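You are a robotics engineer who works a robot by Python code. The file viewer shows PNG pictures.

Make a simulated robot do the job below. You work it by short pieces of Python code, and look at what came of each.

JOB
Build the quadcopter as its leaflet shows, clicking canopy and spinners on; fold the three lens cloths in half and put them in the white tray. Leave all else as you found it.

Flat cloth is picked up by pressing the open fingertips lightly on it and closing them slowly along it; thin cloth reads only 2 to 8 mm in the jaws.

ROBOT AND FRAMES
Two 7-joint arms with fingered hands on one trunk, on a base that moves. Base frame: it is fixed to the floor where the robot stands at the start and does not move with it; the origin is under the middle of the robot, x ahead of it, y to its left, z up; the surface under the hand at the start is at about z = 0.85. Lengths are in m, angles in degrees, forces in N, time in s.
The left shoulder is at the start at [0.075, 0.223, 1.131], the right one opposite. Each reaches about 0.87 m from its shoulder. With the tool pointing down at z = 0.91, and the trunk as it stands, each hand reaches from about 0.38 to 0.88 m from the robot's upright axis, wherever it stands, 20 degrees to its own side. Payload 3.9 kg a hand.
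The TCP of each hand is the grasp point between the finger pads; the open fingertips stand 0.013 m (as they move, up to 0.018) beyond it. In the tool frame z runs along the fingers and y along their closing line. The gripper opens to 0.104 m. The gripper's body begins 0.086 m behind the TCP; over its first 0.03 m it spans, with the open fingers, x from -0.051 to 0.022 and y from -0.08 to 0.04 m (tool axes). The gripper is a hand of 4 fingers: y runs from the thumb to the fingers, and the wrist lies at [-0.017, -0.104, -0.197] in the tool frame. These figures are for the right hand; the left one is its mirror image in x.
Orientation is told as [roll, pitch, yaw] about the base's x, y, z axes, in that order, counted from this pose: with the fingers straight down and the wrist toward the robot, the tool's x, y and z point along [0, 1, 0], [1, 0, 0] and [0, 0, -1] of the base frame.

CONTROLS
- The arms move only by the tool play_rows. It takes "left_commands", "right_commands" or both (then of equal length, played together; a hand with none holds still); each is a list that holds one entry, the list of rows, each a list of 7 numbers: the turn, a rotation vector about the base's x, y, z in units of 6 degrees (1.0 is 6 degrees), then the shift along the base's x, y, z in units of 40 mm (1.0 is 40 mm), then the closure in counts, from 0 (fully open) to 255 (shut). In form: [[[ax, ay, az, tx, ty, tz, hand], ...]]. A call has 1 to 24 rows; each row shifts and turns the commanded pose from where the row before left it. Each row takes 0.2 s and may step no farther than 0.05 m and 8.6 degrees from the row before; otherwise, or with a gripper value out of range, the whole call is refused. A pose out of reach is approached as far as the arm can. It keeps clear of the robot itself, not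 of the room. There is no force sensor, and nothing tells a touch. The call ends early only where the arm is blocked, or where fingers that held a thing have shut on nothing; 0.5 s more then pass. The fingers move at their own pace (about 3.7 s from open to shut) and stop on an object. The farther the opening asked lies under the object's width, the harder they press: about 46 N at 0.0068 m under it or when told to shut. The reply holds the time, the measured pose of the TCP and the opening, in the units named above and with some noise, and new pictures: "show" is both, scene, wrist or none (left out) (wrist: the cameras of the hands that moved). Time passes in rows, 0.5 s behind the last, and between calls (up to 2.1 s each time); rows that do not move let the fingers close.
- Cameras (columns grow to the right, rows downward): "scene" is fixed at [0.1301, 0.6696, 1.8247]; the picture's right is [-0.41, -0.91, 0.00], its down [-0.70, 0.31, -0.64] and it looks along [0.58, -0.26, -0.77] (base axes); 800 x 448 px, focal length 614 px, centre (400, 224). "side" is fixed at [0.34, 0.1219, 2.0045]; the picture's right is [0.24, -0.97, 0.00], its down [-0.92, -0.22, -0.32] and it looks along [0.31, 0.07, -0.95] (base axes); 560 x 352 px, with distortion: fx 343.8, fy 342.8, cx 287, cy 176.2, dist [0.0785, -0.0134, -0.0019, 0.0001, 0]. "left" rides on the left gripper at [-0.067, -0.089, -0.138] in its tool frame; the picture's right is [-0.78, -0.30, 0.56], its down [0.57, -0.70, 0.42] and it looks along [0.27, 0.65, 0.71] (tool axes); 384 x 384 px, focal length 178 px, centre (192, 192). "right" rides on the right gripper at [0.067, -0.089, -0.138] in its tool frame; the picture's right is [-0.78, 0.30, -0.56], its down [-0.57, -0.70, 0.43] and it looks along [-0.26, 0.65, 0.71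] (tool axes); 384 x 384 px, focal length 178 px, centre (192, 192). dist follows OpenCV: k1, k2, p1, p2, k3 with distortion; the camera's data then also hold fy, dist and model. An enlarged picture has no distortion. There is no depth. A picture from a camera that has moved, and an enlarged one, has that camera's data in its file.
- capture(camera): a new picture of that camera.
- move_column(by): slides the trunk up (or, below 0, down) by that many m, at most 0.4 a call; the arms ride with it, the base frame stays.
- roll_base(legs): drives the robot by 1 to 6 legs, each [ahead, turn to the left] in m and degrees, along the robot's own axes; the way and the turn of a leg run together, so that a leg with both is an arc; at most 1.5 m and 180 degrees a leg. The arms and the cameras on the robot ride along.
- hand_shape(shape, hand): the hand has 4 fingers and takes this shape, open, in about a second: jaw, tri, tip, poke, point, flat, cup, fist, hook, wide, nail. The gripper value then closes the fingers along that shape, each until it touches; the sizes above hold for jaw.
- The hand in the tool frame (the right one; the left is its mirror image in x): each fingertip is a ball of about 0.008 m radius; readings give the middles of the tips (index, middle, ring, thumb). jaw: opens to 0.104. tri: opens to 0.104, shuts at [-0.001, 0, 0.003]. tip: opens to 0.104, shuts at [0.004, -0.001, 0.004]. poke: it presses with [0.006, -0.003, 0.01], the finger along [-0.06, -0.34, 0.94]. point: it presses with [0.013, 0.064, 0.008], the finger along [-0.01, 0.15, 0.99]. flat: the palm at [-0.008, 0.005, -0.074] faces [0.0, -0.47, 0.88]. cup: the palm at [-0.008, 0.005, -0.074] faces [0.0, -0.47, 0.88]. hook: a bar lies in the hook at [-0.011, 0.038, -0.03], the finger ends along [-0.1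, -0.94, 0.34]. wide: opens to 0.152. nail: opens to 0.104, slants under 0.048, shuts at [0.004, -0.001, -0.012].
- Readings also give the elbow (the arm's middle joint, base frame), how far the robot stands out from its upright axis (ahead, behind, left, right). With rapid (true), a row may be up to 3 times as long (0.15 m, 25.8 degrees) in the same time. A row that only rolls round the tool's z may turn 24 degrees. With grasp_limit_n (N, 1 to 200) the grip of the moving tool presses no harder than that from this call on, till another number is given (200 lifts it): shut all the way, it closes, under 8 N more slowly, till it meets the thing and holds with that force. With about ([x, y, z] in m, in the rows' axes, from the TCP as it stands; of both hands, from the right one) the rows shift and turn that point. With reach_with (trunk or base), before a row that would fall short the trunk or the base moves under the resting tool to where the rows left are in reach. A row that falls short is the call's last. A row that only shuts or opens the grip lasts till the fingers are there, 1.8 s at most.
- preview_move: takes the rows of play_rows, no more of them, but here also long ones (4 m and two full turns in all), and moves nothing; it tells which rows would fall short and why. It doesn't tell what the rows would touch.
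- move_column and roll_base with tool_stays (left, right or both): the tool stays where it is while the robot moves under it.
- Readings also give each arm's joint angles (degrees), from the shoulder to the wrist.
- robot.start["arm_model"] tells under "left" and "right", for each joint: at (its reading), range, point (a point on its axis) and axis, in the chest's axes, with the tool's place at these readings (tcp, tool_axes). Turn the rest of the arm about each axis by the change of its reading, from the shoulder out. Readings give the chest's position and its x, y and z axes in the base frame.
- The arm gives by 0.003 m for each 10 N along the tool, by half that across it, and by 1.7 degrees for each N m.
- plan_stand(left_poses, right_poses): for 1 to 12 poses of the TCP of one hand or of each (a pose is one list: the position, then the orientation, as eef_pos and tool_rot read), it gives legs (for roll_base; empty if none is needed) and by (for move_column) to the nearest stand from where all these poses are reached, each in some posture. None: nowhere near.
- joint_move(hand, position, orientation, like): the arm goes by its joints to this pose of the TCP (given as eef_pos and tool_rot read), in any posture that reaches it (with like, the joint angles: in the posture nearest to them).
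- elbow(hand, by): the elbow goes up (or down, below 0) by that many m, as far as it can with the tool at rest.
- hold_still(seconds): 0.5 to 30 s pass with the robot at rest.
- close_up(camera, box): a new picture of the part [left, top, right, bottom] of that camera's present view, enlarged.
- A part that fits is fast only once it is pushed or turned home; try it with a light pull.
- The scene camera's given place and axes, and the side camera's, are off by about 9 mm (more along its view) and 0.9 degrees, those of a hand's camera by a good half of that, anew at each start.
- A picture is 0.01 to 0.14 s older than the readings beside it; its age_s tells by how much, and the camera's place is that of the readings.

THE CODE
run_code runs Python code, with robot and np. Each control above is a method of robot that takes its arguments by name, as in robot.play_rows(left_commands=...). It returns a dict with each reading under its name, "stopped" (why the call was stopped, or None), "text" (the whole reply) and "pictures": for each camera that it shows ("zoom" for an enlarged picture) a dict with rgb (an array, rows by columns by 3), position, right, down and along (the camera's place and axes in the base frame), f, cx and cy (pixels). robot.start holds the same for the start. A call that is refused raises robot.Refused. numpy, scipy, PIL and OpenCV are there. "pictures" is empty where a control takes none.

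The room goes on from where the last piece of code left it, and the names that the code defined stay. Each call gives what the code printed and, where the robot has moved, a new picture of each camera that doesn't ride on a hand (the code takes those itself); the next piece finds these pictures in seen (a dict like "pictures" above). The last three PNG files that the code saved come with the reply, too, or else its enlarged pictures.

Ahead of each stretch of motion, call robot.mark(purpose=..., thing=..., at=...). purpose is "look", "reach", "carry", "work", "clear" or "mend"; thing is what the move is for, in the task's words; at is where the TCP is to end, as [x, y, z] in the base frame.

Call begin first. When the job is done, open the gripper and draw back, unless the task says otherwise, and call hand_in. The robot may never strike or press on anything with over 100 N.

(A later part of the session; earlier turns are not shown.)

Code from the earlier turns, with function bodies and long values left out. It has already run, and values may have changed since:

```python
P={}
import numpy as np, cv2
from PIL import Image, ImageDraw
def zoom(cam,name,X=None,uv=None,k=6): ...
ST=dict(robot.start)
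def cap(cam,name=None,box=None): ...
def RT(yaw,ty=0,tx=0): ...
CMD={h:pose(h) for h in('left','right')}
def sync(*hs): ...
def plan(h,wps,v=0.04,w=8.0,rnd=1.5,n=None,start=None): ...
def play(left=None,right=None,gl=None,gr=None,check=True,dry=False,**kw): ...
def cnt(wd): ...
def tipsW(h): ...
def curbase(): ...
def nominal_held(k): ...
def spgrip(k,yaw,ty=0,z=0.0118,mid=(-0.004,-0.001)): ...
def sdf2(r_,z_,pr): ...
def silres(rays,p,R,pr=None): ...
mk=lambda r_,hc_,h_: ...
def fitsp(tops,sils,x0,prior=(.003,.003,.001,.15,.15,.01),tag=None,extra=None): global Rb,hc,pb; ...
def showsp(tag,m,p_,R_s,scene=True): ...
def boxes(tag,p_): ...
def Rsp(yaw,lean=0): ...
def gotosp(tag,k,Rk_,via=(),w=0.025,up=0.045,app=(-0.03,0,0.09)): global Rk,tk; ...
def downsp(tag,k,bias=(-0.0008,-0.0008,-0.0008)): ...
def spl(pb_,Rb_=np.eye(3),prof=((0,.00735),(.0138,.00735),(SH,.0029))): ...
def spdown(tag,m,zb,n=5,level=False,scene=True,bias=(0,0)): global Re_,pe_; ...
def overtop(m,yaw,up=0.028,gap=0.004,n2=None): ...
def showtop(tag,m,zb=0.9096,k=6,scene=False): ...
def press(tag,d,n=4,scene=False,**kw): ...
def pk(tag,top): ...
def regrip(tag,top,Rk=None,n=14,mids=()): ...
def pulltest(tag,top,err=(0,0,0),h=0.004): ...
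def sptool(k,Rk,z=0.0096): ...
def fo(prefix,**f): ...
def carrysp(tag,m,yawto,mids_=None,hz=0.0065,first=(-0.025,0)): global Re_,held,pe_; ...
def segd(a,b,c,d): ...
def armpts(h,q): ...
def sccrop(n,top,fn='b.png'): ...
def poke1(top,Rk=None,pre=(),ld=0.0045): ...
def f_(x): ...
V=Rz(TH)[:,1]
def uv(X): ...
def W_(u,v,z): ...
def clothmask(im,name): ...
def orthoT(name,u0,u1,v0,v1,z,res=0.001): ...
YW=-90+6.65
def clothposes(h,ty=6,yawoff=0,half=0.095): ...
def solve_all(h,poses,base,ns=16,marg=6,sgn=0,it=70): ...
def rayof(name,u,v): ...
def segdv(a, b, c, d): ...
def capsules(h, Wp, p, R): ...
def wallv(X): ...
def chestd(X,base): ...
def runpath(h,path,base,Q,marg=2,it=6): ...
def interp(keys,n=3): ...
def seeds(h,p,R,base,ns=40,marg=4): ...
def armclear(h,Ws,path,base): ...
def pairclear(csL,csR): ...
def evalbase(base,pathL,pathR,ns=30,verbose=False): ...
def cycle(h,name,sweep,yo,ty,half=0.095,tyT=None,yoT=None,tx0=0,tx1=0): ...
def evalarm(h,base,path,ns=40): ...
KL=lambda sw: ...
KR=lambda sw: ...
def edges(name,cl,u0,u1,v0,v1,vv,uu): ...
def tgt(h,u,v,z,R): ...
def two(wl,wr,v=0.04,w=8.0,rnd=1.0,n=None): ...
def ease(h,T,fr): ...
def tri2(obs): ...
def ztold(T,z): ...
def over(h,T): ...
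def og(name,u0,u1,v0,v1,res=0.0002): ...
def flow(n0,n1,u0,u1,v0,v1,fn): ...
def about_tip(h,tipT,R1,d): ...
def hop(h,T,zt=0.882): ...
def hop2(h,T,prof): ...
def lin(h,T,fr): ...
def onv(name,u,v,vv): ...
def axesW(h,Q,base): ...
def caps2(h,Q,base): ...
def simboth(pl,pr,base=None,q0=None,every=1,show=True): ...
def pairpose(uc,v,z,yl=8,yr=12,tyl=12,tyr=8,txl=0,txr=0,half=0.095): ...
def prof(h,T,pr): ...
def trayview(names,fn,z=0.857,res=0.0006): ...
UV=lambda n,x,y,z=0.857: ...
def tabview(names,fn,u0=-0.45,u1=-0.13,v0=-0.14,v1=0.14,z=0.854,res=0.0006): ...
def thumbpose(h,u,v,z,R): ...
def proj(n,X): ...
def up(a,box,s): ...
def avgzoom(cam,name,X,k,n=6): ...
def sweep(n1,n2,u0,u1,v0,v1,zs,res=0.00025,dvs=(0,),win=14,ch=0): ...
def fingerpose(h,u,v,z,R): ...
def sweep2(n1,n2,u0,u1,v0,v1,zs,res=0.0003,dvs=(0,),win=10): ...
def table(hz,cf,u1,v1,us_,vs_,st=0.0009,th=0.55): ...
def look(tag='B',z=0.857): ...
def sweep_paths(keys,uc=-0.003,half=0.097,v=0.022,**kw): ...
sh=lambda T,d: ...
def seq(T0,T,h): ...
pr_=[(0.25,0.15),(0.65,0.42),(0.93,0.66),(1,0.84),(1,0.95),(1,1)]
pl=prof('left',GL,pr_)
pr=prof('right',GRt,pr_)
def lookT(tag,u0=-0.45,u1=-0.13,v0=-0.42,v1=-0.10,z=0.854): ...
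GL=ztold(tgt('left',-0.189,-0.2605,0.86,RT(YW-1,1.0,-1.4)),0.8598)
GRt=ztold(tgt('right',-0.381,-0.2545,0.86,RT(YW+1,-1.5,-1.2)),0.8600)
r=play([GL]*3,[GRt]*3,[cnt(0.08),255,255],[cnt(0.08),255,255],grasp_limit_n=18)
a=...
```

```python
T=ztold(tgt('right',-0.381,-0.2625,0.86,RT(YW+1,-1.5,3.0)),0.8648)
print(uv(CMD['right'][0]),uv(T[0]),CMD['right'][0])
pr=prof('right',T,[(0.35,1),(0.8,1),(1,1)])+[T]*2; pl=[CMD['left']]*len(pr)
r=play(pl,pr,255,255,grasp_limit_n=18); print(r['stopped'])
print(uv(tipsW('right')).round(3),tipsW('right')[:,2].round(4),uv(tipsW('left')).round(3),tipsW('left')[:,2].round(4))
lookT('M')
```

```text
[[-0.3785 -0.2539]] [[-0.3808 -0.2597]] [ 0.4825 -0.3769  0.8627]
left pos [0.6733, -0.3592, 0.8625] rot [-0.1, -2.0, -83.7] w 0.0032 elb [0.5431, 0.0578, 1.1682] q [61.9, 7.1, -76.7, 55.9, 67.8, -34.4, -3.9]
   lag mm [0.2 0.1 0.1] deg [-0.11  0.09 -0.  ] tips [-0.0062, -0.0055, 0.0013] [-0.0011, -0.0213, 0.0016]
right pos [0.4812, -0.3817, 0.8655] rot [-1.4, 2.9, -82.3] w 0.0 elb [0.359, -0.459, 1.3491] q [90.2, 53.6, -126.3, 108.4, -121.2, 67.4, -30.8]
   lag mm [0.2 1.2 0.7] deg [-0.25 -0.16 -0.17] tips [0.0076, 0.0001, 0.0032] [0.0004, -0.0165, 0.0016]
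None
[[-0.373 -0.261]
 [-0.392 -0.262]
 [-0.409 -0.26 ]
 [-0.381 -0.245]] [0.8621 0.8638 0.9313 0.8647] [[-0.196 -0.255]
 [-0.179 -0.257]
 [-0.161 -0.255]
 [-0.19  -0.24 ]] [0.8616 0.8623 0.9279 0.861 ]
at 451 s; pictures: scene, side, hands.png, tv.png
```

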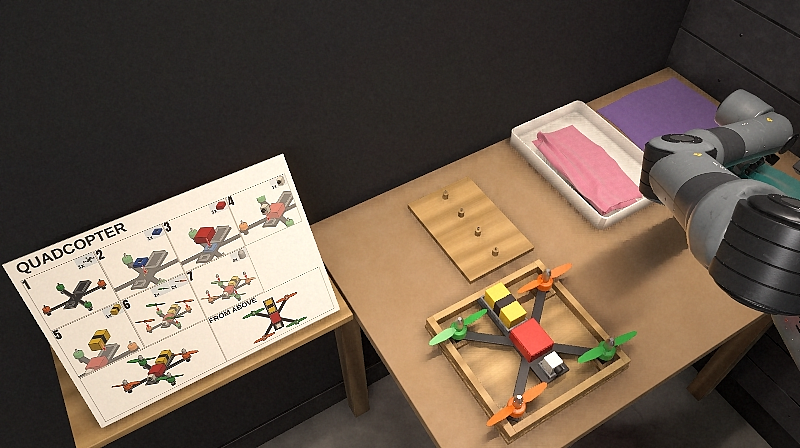

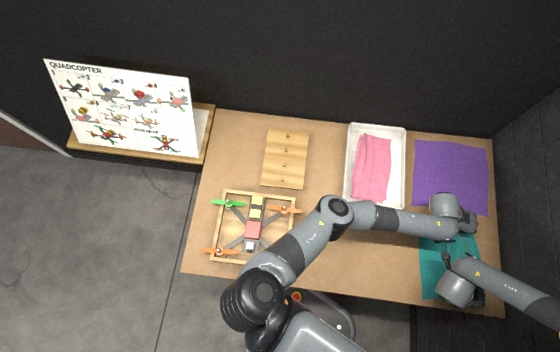

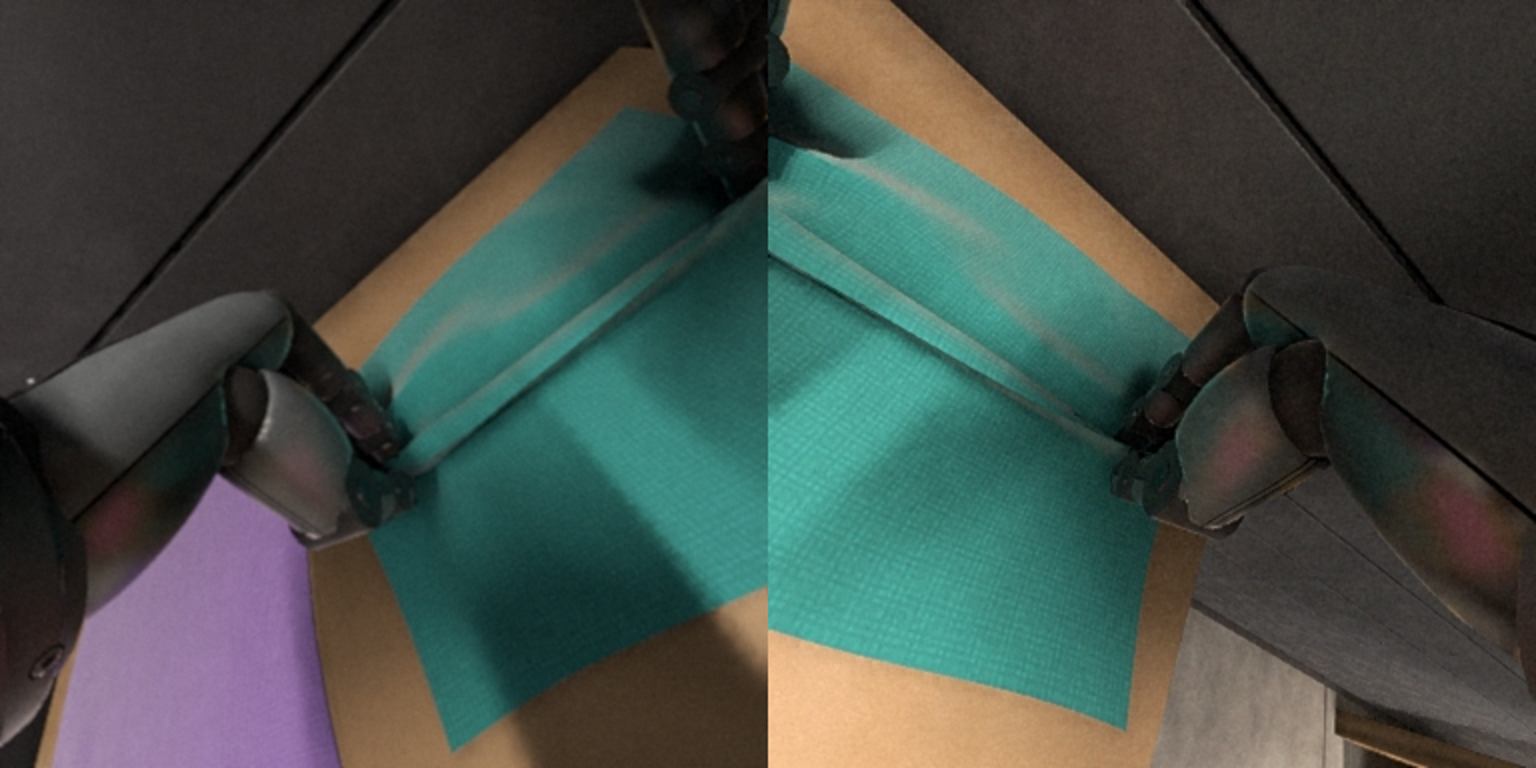

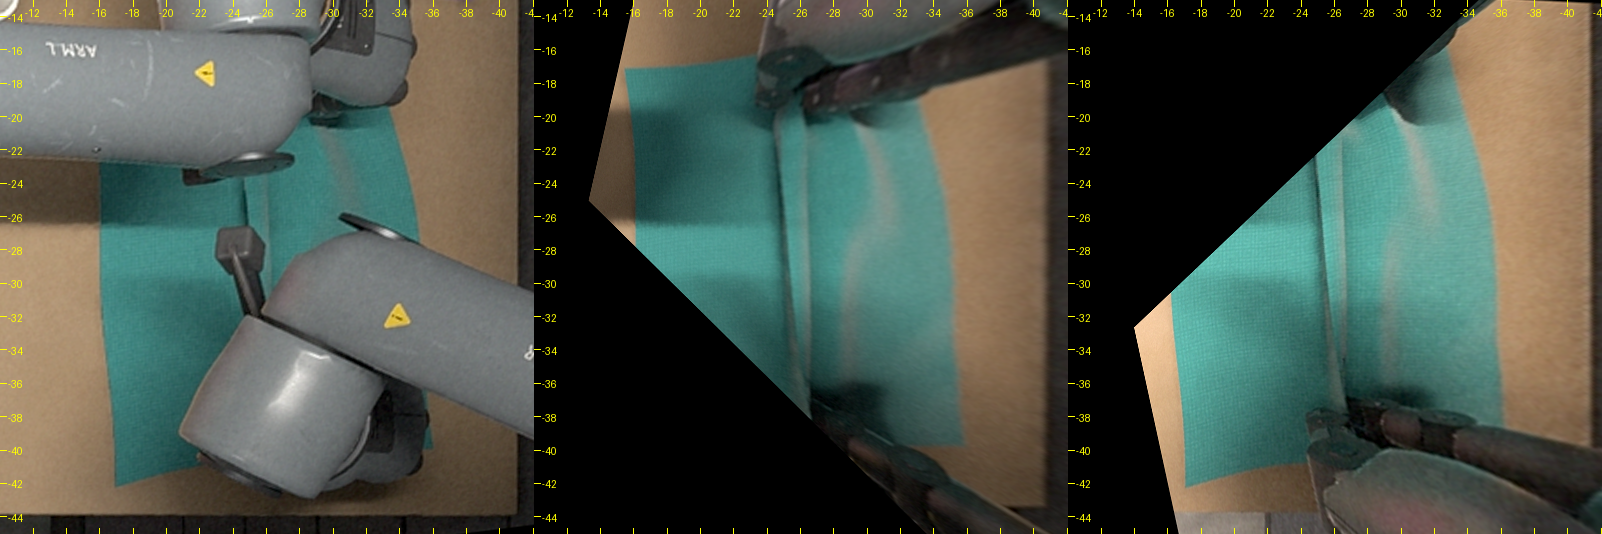

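```python
print('spacing',np.linalg.norm(tipsW('left')[[0,1,3]].mean(0)-tipsW('right')[[0,1,3]].mean(0)))
def pp(uc,v,z,yl,yr,tyl,tyr,txl,txr,half=0.0955,dv=0):
    return tgt('left',uc+half,v+dv,z,RT(YW+yl,tyl,txl)),tgt('right',uc-half,v,z,RT(YW+yr,tyr,txr))
keys=[pp(-0.2855,-0.252,0.885,-1,1,1,-1.5,-2,0),pp(-0.283,-0.20,0.94,0,3,2,-1,-2,-3),pp(-0.255,-0.12,1.012,2,6,4,1,-1,-1,dv=-0.002),pp(-0.12,-0.01,1.022,6,10,9,5,3,7,dv=-0.004),pp(-0.003,0.072,1.0,8,12,11,7,8,12,dv=-0.004)]
pl,pr=two([k[0] for k in keys],[k[1] for k in keys],v=0.034,rnd=1.5)
print(len(pl)); simboth(pl,pr,every=2); print(play(pl,pr,255,255,dry=True)[1][:200])
print([round(float(np.linalg.norm(a[0]-b_[0])),4) for a,b_ in zip(pl,pr)])
```

```text
spacing 0.19381674135452492
18
0 L [-0.187 -0.255  0.871] [ 62   9 -77  60  66 -35  -1] True w 0.118 | R [  91   53 -126  110 -121   69  -30] True w 0.027 | pair 0.029
2 L [-0.186 -0.217  0.918] [ 61  22 -75  80  59 -40   9] True w 0.156 | R [  96   51 -123  117 -118   78  -26] True w 0.041 | pair 0.029
4 L [-0.176 -0.173  0.962] [ 60  33 -73  94  57 -44  13] True w 0.201 | R [ 101   48 -118  121 -112   84  -24] True w 0.058 | pair 0.029
6 L [-0.158 -0.127  1.003] [ 60  43 -70 104  60 -48  14] True w 0.246 | R [ 105   45 -111  122 -105   87  -24] True w 0.076 | pair 0.029
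8 L [-0.115 -0.086  1.015] [ 60  50 -68 105  65 -48   9] True w 0.240 | R [ 105   39 -106  114 -102   87  -28] True w 0.098 | pair 0.028
10 L [-0.064 -0.046  1.018] [ 61  55 -67 103  71 -48   1] True w 0.192 | R [ 104   32 -103  103 -100   86  -32] True w 0.124 | pair 0.027
12 L [-0.014 -0.006  1.019] [ 61  58 -66  98  76 -48  -7] True w 0.144 | R [ 103   25 -100   91  -98   84  -37] True w 0.153 | pair 0.027
14 L [0.038 0.03  1.01 ] [ 62  58 -65  88  83 -50 -18] True w 0.093 | R [101  16 -98  76 -98  83 -44] True w 0.191 | pair 0.026
16 L [0.087 0.065 1.001] [ 63  55 -65  75  88 -52 -29] True w 0.044 | R [ 99   5 -96  58 -97  81 -51] True w 0.226 | pair 0.026
17 L [0.095 0.07  0.999] [ 63  54 -65  73  89 -52 -31] True w 0.036 | R [ 98   3 -96  54 -97  80 -53] True w 0.218 | pair 0.026
min pair 0.026 wallL 0.036 wallR 0.027 ok True True
every row is in reach
left fingertips at the last pose, as now bent (base frame): [[0.91, 0.005, 0.997], [0.926, 0.007, 1.0], [0.936, 0.001, 1.066], [0.91, 0.02, 0.999]]
right fingertips at the last p
[0.1935, 0.1934, 0.1934, 0.1933, 0.1931, 0.1931, 0.1931, 0.193, 0.1932, 0.1934, 0.1937, 0.1939, 0.1941, 0.1935, 0.1935, 0.1935, 0.1935, 0.1935]
at 451 s; pictures: scene, side
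```

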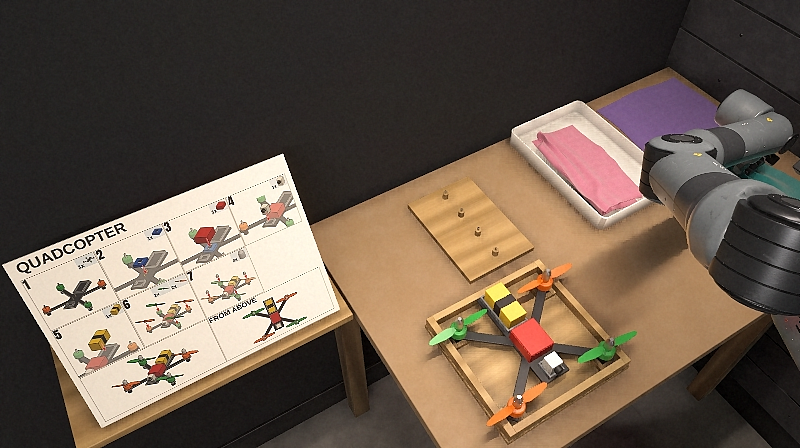

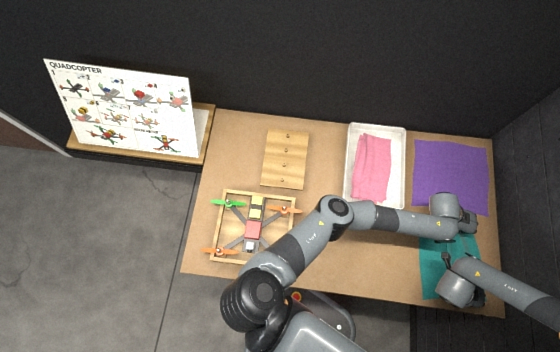

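```python
robot.mark(purpose='carry',thing='teal lens cloth',at=[float(x) for x in pr[-1][0]])
PL_,PR_=pl,pr
r=play(PL_[:3],PR_[:3],255,255); print(r['stopped'])
print('elbow wall',wallv(np.array(ST['right_elbow']))-0.06)
lookT('N')
```

```text
left pos [0.6709, -0.317, 0.9175] rot [0.4, -2.9, -82.6] w 0.0032 elb [0.5728, 0.1292, 1.1761] q [59.7, 22.2, -74.3, 79.9, 58.0, -40.1, 8.8]
   lag mm [ 1.   1.3 -0.8] deg [-0.15  0.06  0.13] tips [-0.0056, -0.0046, 0.0003] [-0.0002, -0.0201, 0.0025]
right pos [0.4778, -0.3385, 0.9188] rot [-1.2, -1.8, -80.8] w 0.0 elb [0.3749, -0.441, 1.3739] q [96.2, 50.5, -123.1, 116.9, -118.0, 78.6, -25.5]
   lag mm [ 0.1  1.2 -0.7] deg [-0.11  0.    0.07] tips [0.0076, 0.0001, 0.0032] [0.0004, -0.0165, 0.0016]
None
elbow wall 0.04052908459999996
at 452 s; pictures: scene, side, hands.png, tv.png
```

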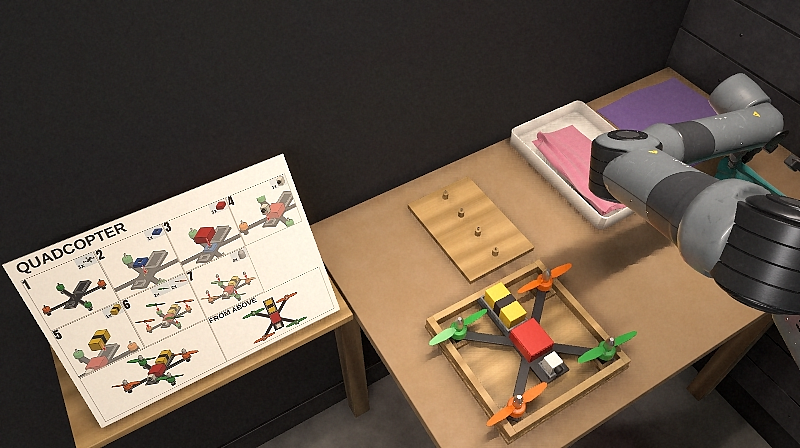

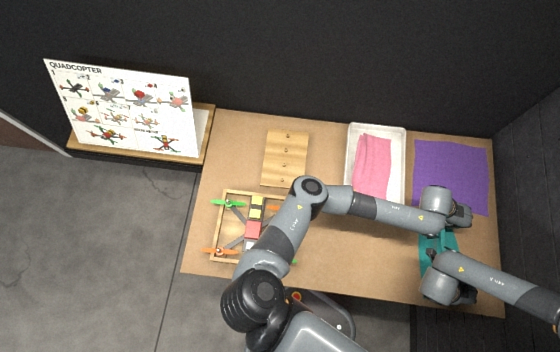

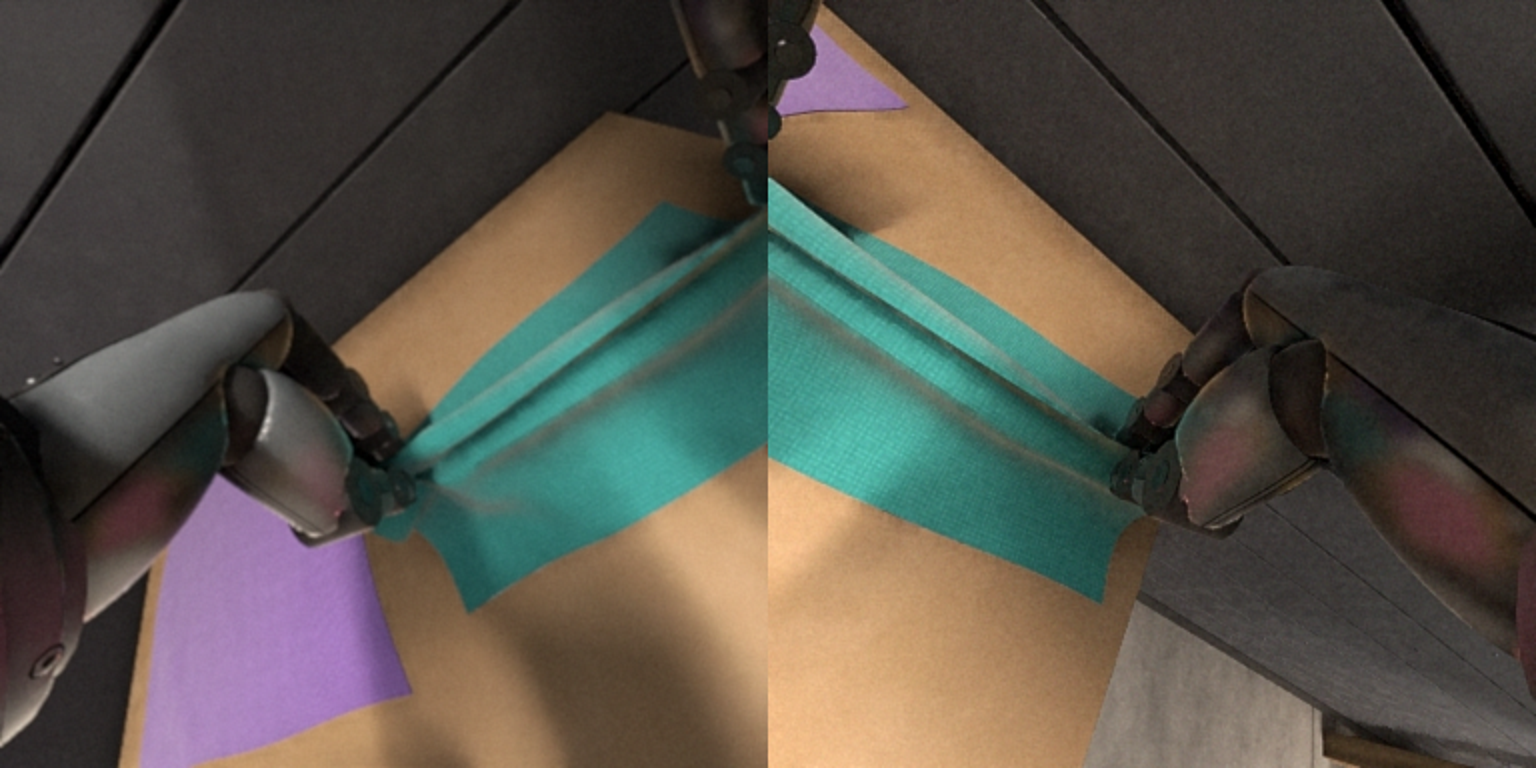

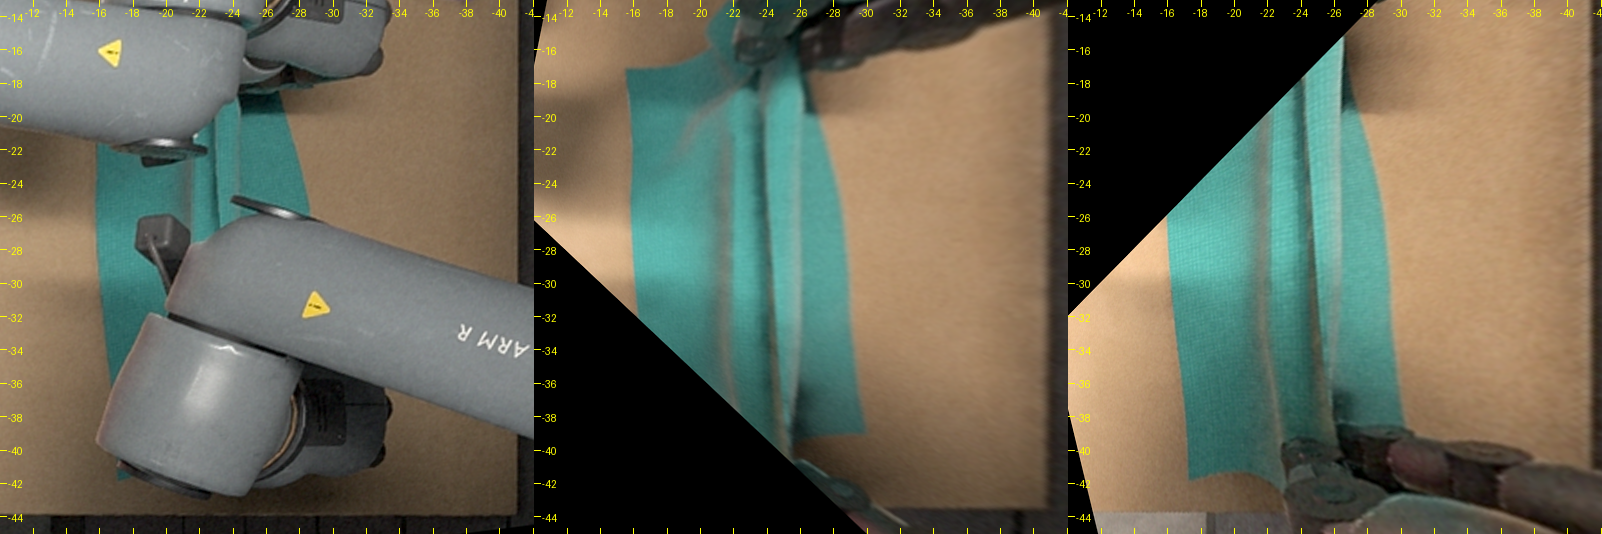

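```python
r=play(PL_[3:],PR_[3:],255,255); print(r['stopped'])
cap('right','rO'); cap('left','lO'); cap('right','rOz',[0,100,230,330]); cap('left','lOz',[154,100,384,330])
Image.fromarray(np.concatenate([P['lOz']['rgb'],P['rOz']['rgb']],1)).resize((1536,768)).save('/tmp/hands.png')
```

```text
left pos [0.9162, -0.0001, 0.9986] rot [9.6, 7.4, -74.5] w 0.003 elb [0.5909, 0.2679, 1.256] q [61.9, 53.8, -62.4, 72.8, 87.4, -53.4, -31.5]
   lag mm [ 0.6 -0.3 -0.8] deg [-0.05  0.15  0.08] tips [-0.0056, -0.0046, 0.0003] [-0.0002, -0.0201, 0.0025]
right pos [0.7223, -0.0163, 0.9999] rot [6.8, 12.3, -71.3] w 0.0 elb [0.4669, -0.2261, 1.3272] q [98.0, 3.1, -95.2, 54.2, -97.6, 81.1, -52.9]
   lag mm [-0.7  1.4 -0.1] deg [ 0.03  0.25 -0.13] tips [0.0076, 0.0001, 0.0032] [0.0005, -0.0157, 0.0013]
None
at 457 s; pictures: scene, side, hands.png
```

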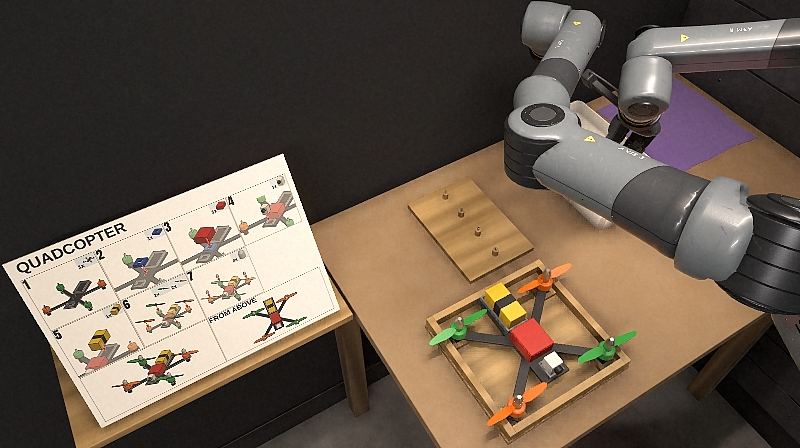

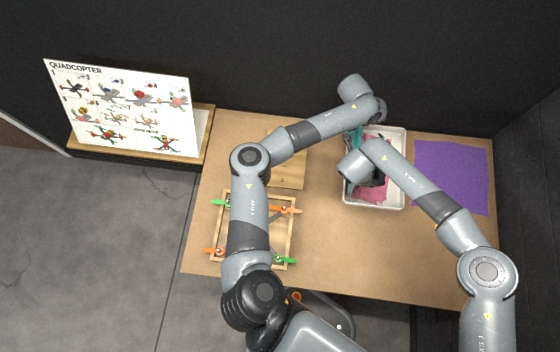

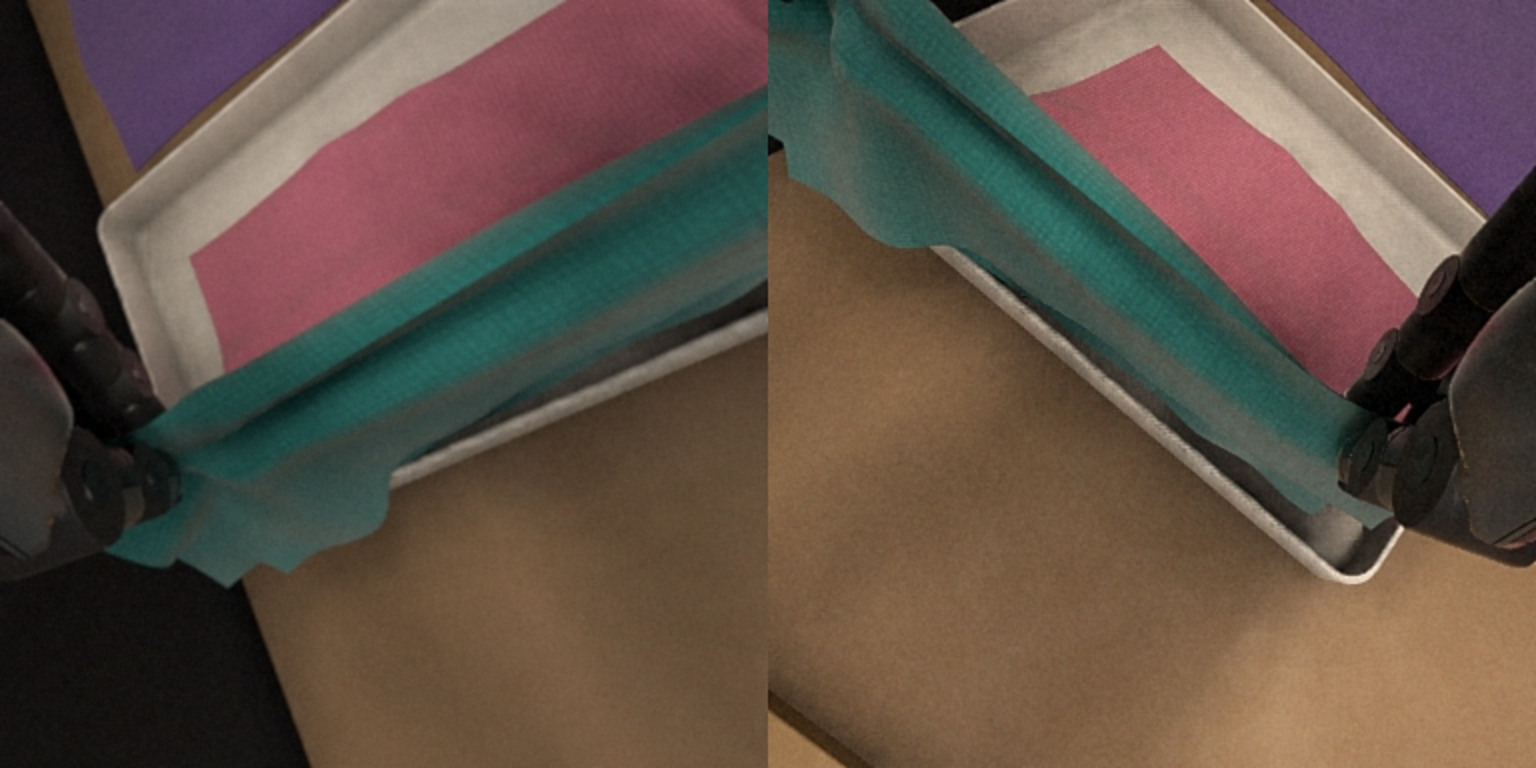

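```python
keys=[pp(-0.002,0.066,0.978,8,12,11,7,7,11,dv=-0.004),pp(-0.002,0.048,0.957,8,12,11,7,6,9,dv=-0.004),pp(-0.002,0.008,0.921,8,12,11,7,4,7,dv=-0.004),pp(-0.002,-0.028,0.895,8,12,11,7,1,4,dv=-0.004),pp(-0.002,-0.048,0.886,8,12,11.5,7,0,3,dv=-0.004)]
pl,pr=two([k[0] for k in keys],[k[1] for k in keys],v=0.02,rnd=1.0)
print(len(pl)); simboth(pl,pr,every=3); t=play(pl,pr,255,255,dry=True)[1]; print(t[:200])
if t.startswith('every'):
    robot.mark(purpose='carry',thing='teal lens cloth',at=[float(x) for x in pr[-1][0]])
    r=play(pl,pr,255,255); print(r['stopped']); look('P',z=0.866)
```

```text
10
0 L [0.095 0.068 0.991] [ 61  54 -63  73  87 -52 -31] True w 0.037 | R [ 97   3 -96  54 -98  80 -53] True w 0.219 | pair 0.025
3 L [0.094 0.035 0.947] [ 60  46 -64  66  85 -46 -33] True w 0.039 | R [  94    3 -101   53 -102   77  -52] True w 0.222 | pair 0.025
6 L [ 0.094 -0.009  0.91 ] [ 60  36 -64  54  86 -41 -38] True w 0.039 | R [  90    4 -105   53 -105   74  -52] True w 0.223 | pair 0.026
9 L [ 0.094 -0.049  0.887] [ 62  25 -62  38  89 -38 -46] True w 0.040 | R [  88    6 -108   52 -108   71  -52] True w 0.214 | pair 0.026
min pair 0.025 wallL 0.037 wallR 0.214 ok True True
every row is in reach
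left fingertips at the last pose, as now bent (base frame): [[0.923, -0.115, 0.884], [0.939, -0.112, 0.887], [0.944, -0.108, 0.954], [0.924, -0.1, 0.883]]
right fingertips at the
left pos [0.9298, -0.1188, 0.8856] rot [10.9, -1.0, -74.7] w 0.003 elb [0.583, 0.127, 1.199] q [62.9, 23.4, -61.3, 35.6, 90.3, -38.8, -48.5]
   lag mm [ 1.4 -0.2 -1.4] deg [-0.03  0.17 -0.06] tips [-0.0056, -0.0046, 0.0003] [-0.0002, -0.0201, 0.0025]
right pos [0.7353, -0.1363, 0.8838] rot [6.9, 3.1, -71.0] w 0.0 elb [0.463, -0.2559, 1.2761] q [87.9, 5.6, -108.0, 51.8, -107.5, 71.2, -51.7]
   lag mm [-0.2 -0.3 -1.8] deg [-0.06  0.04  0.03] tips [0.0076, 0.0001, 0.0032] [0.0005, -0.0157, 0.0013]
None
at 459 s; pictures: scene, side, hands.png, tv.png
```

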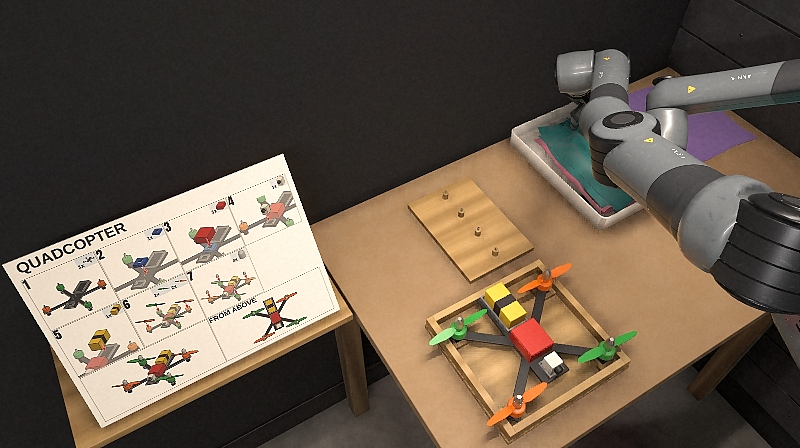

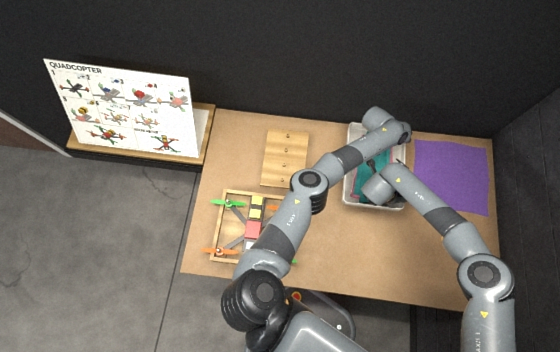

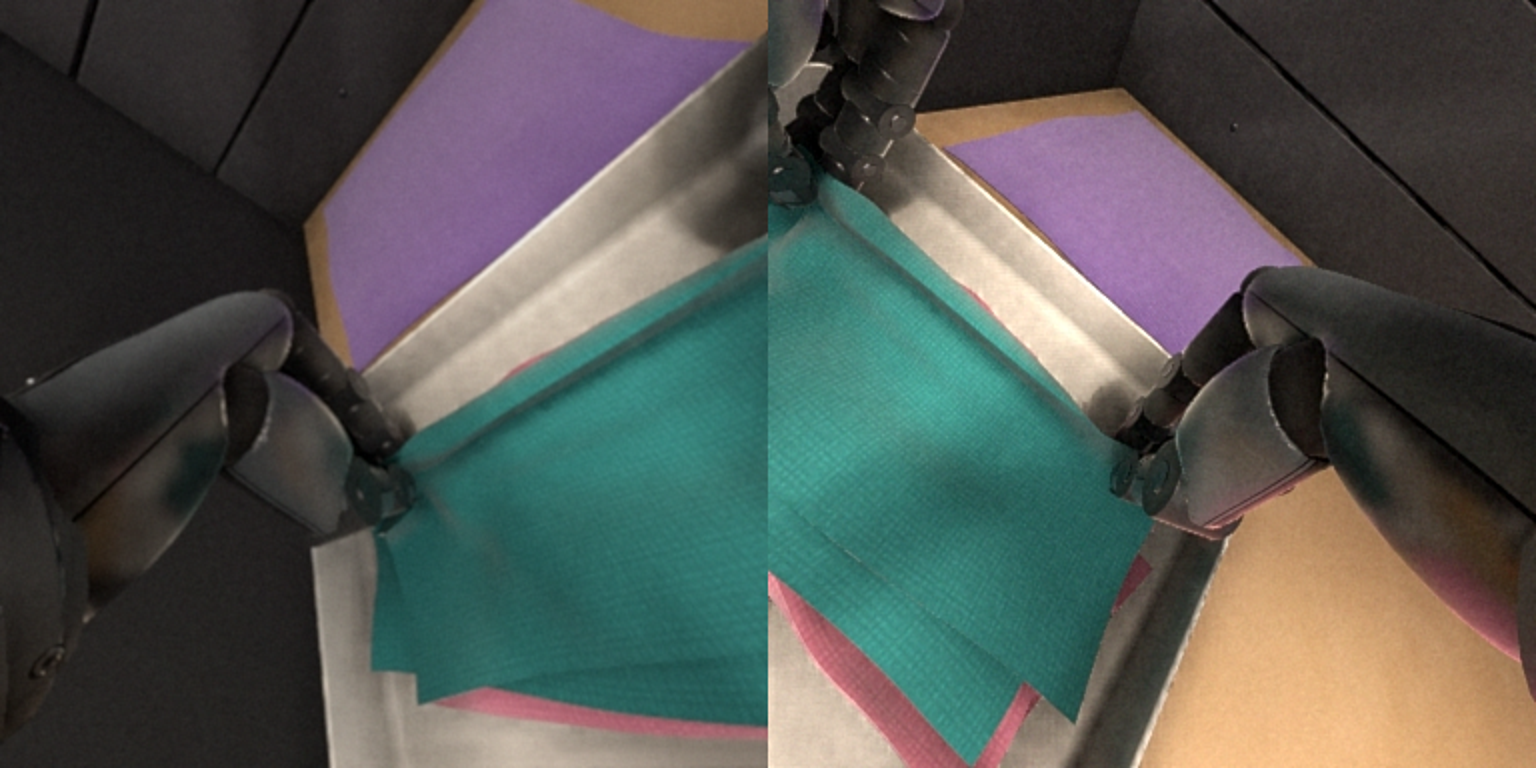

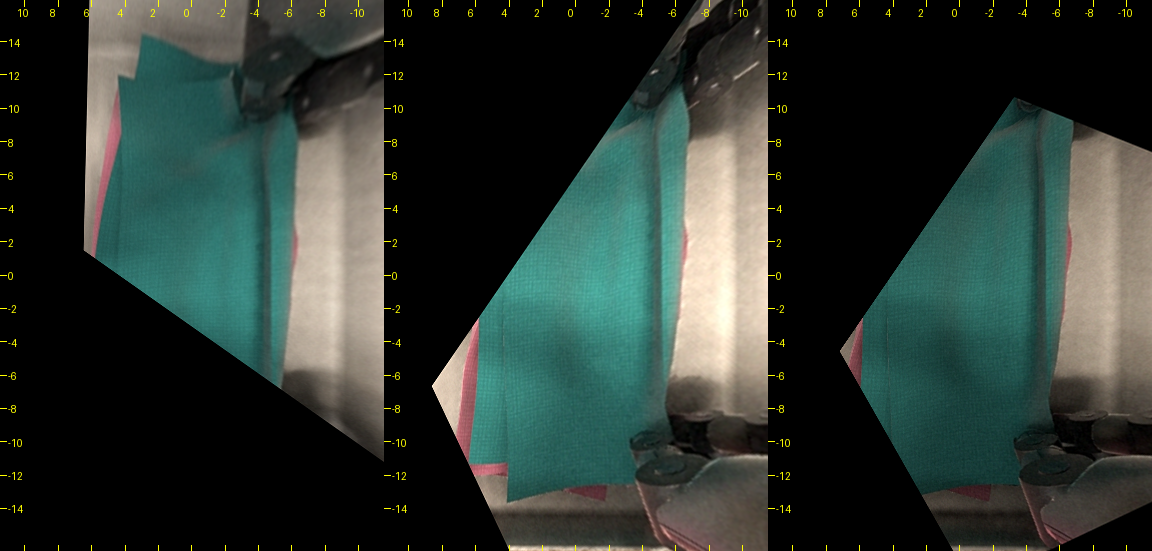

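```python
L0,R0_=CMD['left'],CMD['right']
TL=tgt('left',0.085,-0.085,0.96,RT(YW+8,11,-2)); TR=tgt('right',-0.105,-0.08,0.96,RT(YW+11,7,0))
def seq(T0,T,h):
    a=[T0,sh(T0,-0.001*V),sh(T0,-0.003*V+[0,0,0.001]),sh(T0,-0.007*V+[0,0,0.004]),sh(T0,-0.013*V+[0,0,0.011]),sh(T0,-0.02*V+[0,0,0.024])]
    return a+plan(h,[T],v=0.018,start=a[-1])
pl=seq(L0,TL,'left'); pr=seq(R0_,TR,'right'); n=max(len(pl),len(pr)); pl+=[pl[-1]]*(n-len(pl)); pr+=[pr[-1]]*(n-len(pr))
simboth(pl,pr,every=3)
g=[cnt(0.024)]*6+[cnt(0.075)]*(n-6)
t=play(pl,pr,g,g,dry=True)[1]; print(t[:300])
if t.startswith('every'):
    robot.mark(purpose='clear',thing='teal lens cloth',at=[float(x) for x in TR[0]])
    r=play(pl,pr,g,g); print(r['stopped']); look('Q',z=0.866)
```

```text
0 L [ 0.094 -0.049  0.887] [ 62  25 -62  38  89 -38 -46] True w 0.040 | R [  88    6 -108   52 -107   71  -52] True w 0.214 | pair 0.026
3 L [ 0.094 -0.056  0.891] [ 63  23 -62  36  90 -39 -47] True w 0.040 | R [  88    7 -108   53 -107   71  -52] True w 0.208 | pair 0.026
6 L [ 0.094 -0.07   0.915] [ 65  25 -63  40  88 -40 -42] True w 0.040 | R [  91   11 -107   58 -106   72  -52] True w 0.192 | pair 0.026
9 L [ 0.089 -0.08   0.956] [ 66  31 -64  51  85 -40 -33] True w 0.045 | R [  96   15 -107   65 -106   76  -50] True w 0.181 | pair 0.027
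10 L [ 0.089 -0.081  0.96 ] [ 66  31 -64  52  85 -41 -32] True w 0.045 | R [  97   16 -107   65 -105   76  -50] True w 0.180 | pair 0.027
min pair 0.026 wallL 0.040 wallR 0.180 ok True True
every row is in reach
left fingertips at the last pose, as now bent (base frame): [[0.921, -0.148, 0.957], [0.937, -0.144, 0.96], [0.942, -0.138, 1.027], [0.921, -0.132, 0.956]]
right fingertips at the last pose, as now bent (base frame): [[0.74, -0.166, 0.956], [0.722, -0.171, 0.955], [0.695, -0.17
left pos [0.9278, -0.1509, 0.9587] rot [10.7, -3.2, -74.4] w 0.0745 elb [0.5969, 0.154, 1.2248] q [66.1, 30.8, -64.4, 51.0, 86.0, -40.1, -33.3]
   lag mm [ 1.4  0.1 -1.5] deg [-0.09 -0.14 -0.16] tips [-0.011, 0.0447, 0.0041] [-0.0005, -0.0462, 0.003]
right pos [0.7325, -0.1684, 0.9587] rot [6.9, 0.3, -72.1] w 0.0748 elb [0.461, -0.2909, 1.3351] q [96.4, 15.7, -106.8, 65.2, -105.5, 76.4, -50.1]
   lag mm [-0.2 -0.3 -1.1] deg [ 0.05  0.13 -0.04] tips [0.0115, 0.0449, 0.0035] [0.0, -0.0459, 0.0031]
None
at 462 s; pictures: scene, side, hands.png, tv.png
```

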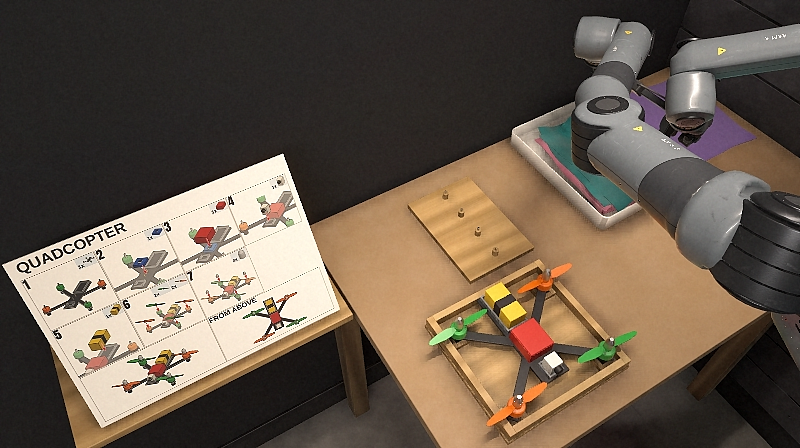

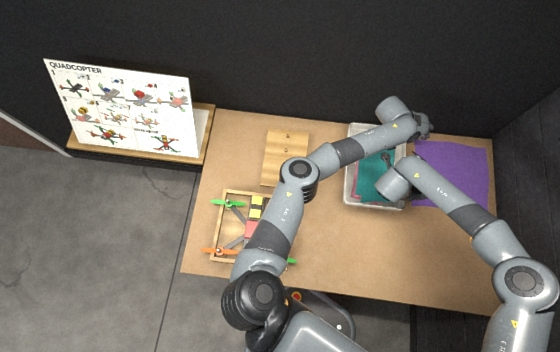

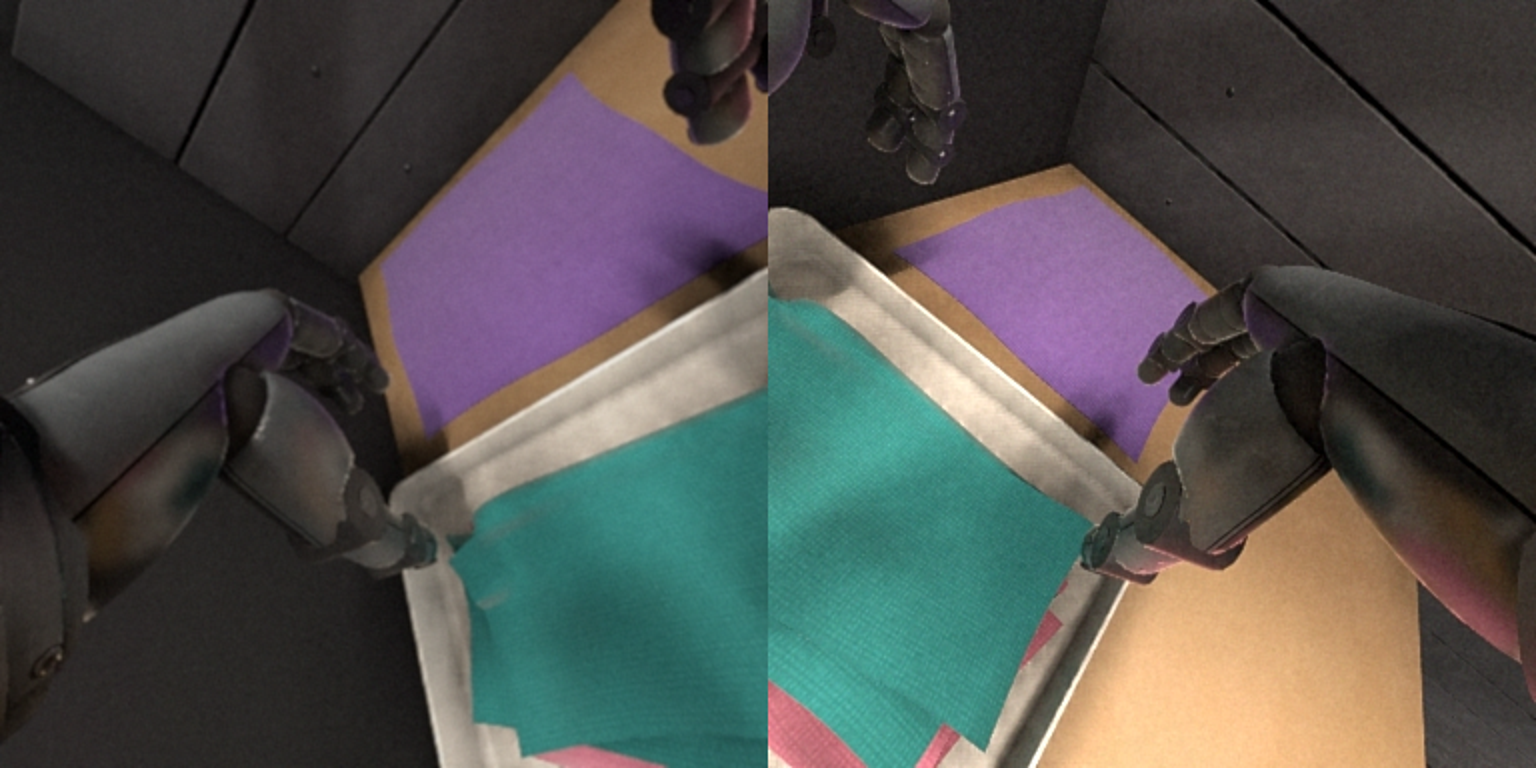

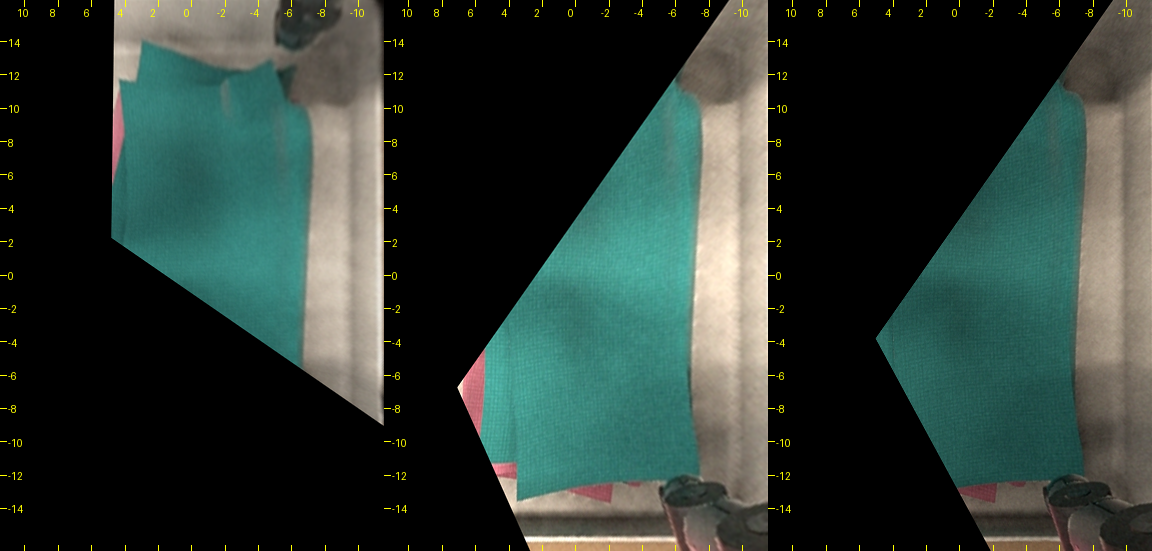

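```python
print(curbase(), uv(np.array([0.30,-0.048,0])))
print({k:ST[k] for k in ST if 'left' not in k and 'right' not in k and k not in('text','pictures')})
uuP=[-0.11,-0.09,-0.05,0,0.05,0.10,0.12]; vvP=[-0.16,-0.22,-0.265,-0.31,-0.37]
for n in ('lQ','rQ','lE','rE','sdAll' ): 
    try: edges(n,'purple',-0.15,0.17,-0.41,-0.11,vvP,uuP)
    except Exception as e: print(n,e)
tabview(['lQ','rQ','sdAll'],'/tmp/a.png',u0=-0.15,u1=0.17,v0=-0.42,v1=-0.10,z=0.852)
```

```text
(0.1639, -0.0001, np.float64(-19.518539128278164), 1.3012) [[-0.5217  0.0939]]
{'stopped': None, 'clock': 462.2, 'robot x, y, heading': [0.1635, 0.0024, -19.6], 'stands out': [0.82, 0.24, 0.36, 0.29], 'chest position': [0.1639, -0.0001, 1.3012], 'chest axes': [[0.9425, -0.3341, -0.0002], [0.3341, 0.9425, -0.0002], [0.0003, 0.0002, 1.0]], 'arm_model': {'left': {'at': [12.47, 81.9, 13.56, 129.76, 75.65, -86.74, 40.7], 'range': [[-66.0, 170.0], [-23.0, 147.0], [-147.0, 147.0], [2.0, 144.0], [-164.0, 164.0], [-115.0, 115.0], [-172.0, 172.0]], 'point': [[0.0698, 0.1535, 0.0001], [0.0743, 0.2228, 0.0006], [0.0823, 0.3085, -0.0108], [0.1278, 0.5074, -0.0246], [0.2165, 0.4583, 0.0256], [0.396, 0.3537, 0.1453], [0.4291, 0.3534, 0.1014]], 'axis': [[0.0, -0.9553, -0.2956], [0.9764, -0.0638, 0.2065], [-0.0923, -0.9871, 0.1311], [0.419, -0.158, -0.8941], [-0.6353, 0.6525, -0.413], [-0.5246, -0.7571, -0.3893], [-0.6019, 0.0065, 0.7985]], 'slides': [False, False, False, False, False, False, False], 'tcp': [0.5004, 0.3355, -0.0512], 'tool_axes': [[0.0051, 1.0, -0.0043], [1.0, -0.0051, 0.0002], [0.0001, -0.0043, -1.0]]}, 'right': {'at': [58.24, 56.96, -36.23, 109.3, -125.27, 90.22, -128.51], 'range': [[-66.0, 170.0], [-23.0, 147.0], [-147.0, 147.0], [2.0, 144.0], [-164.0, 164.0], [-115.0, 115.0], [-172.0, 172.0]], 'point':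 [[0.0698, -0.1536, 0.0001], [0.0873, -0.2203, 0.0094], [0.144, -0.2836, -0.0078], [0.2985, -0.4143, -0.0379], [0.3774, -0.3434, 0.001], [0.4517, -0.123, 0.0596], [0.4848, -0.1227, 0.0156]], 'axis': [[0.0, -0.9554, 0.2955], [-0.5263, -0.2512, -0.8124], [0.6535, -0.7307, -0.1974], [-0.1278, -0.3636, 0.9228], [0.4881, 0.7869, 0.3776], [-0.6312, 0.6171, -0.47], [0.6009, 0.0059, -0.7993]], 'slides': [False, False, False, False, False, False, False], 'tcp': [0.5558, -0.1052, -0.137], 'tool_axes': [[-0.0093, 1.0, 0.0004], [1.0, 0.0093, -0.0011], [-0.0011, 0.0004, -1.0]]}}}
lQ  u=-0.11:v -0.384..-0.144 u=-0.09:v -0.379..-0.139 u=-0.05:v -0.383..-0.140 u=0.00:v -0.388..-0.142 u=0.05:v -0.389..-0.147 u=0.10:v -0.386..-0.147 u=0.12:v -0.345..-0.145
 v=-0.16:u -0.119..0.125 v=-0.22:u -0.117..0.127 v=-0.27:u -0.119..0.130 v=-0.31:u -0.119..0.125 v=-0.37:u -0.125..0.118
rQ  u=-0.11:v -0.250..-0.142 u=-0.09:v -0.208..-0.143 u=-0.05:v -0.388..-0.144 u=0.00:v -0.394..-0.146 u=0.05:v -0.394..-0.151 u=0.10:v -0.391..-0.151 u=0.12:v -0.387..-0.150
 v=-0.16:u -0.119..0.128 v=-0.22:u -0.113..0.130 v=-0.27:u -0.073..0.132 v=-0.31:u -0.077..0.128 v=-0.37:u -0.078..0.119
lE  u=-0.11:v -0.383..-0.138 u=-0.09:v -0.380..-0.149 u=-0.05:v -0.383..-0.145 u=0.00:v -0.389..-0.142 u=0.05:v -0.388..-0.147 u=0.10:v -0.385..-0.148 u=0.12:v -0.343..-0.147
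 v=-0.16:u -0.119..0.125 v=-0.22:u -0.117..0.127 v=-0.27:u -0.119..0.129 v=-0.31:u -0.119..0.125 v=-0.37:u -0.126..0.119
rE  u=-0.09:v -0.386..-0.147 u=-0.05:v -0.388..-0.145 u=0.00:v -0.396..-0.147 u=0.05:v -0.396..-0.152 u=0.10:v -0.392..-0.152 u=0.12:v -0.388..-0.150
 v=-0.16:u -0.090..0.127 v=-0.22:u -0.090..0.129 v=-0.27:u -0.086..0.132 v=-0.31:u -0.093..0.128 v=-0.37:u -0.095..0.120
sdAll  u=-0.11:v -0.383..-0.138 u=-0.09:v -0.383..-0.139 u=-0.05:v -0.387..-0.140 u=0.00:v -0.393..-0.142 u=0.05:v -0.392..-0.147 u=0.10:v -0.390..-0.146 u=0.12:v -0.388..-0.145
 v=-0.16:u -0.120..0.125 v=-0.22:u -0.117..0.128 v=-0.27:u -0.120..0.131 v=-0.31:u -0.120..0.126 v=-0.37:u -0.126..0.120
at 462 s; pictures: a.png
```

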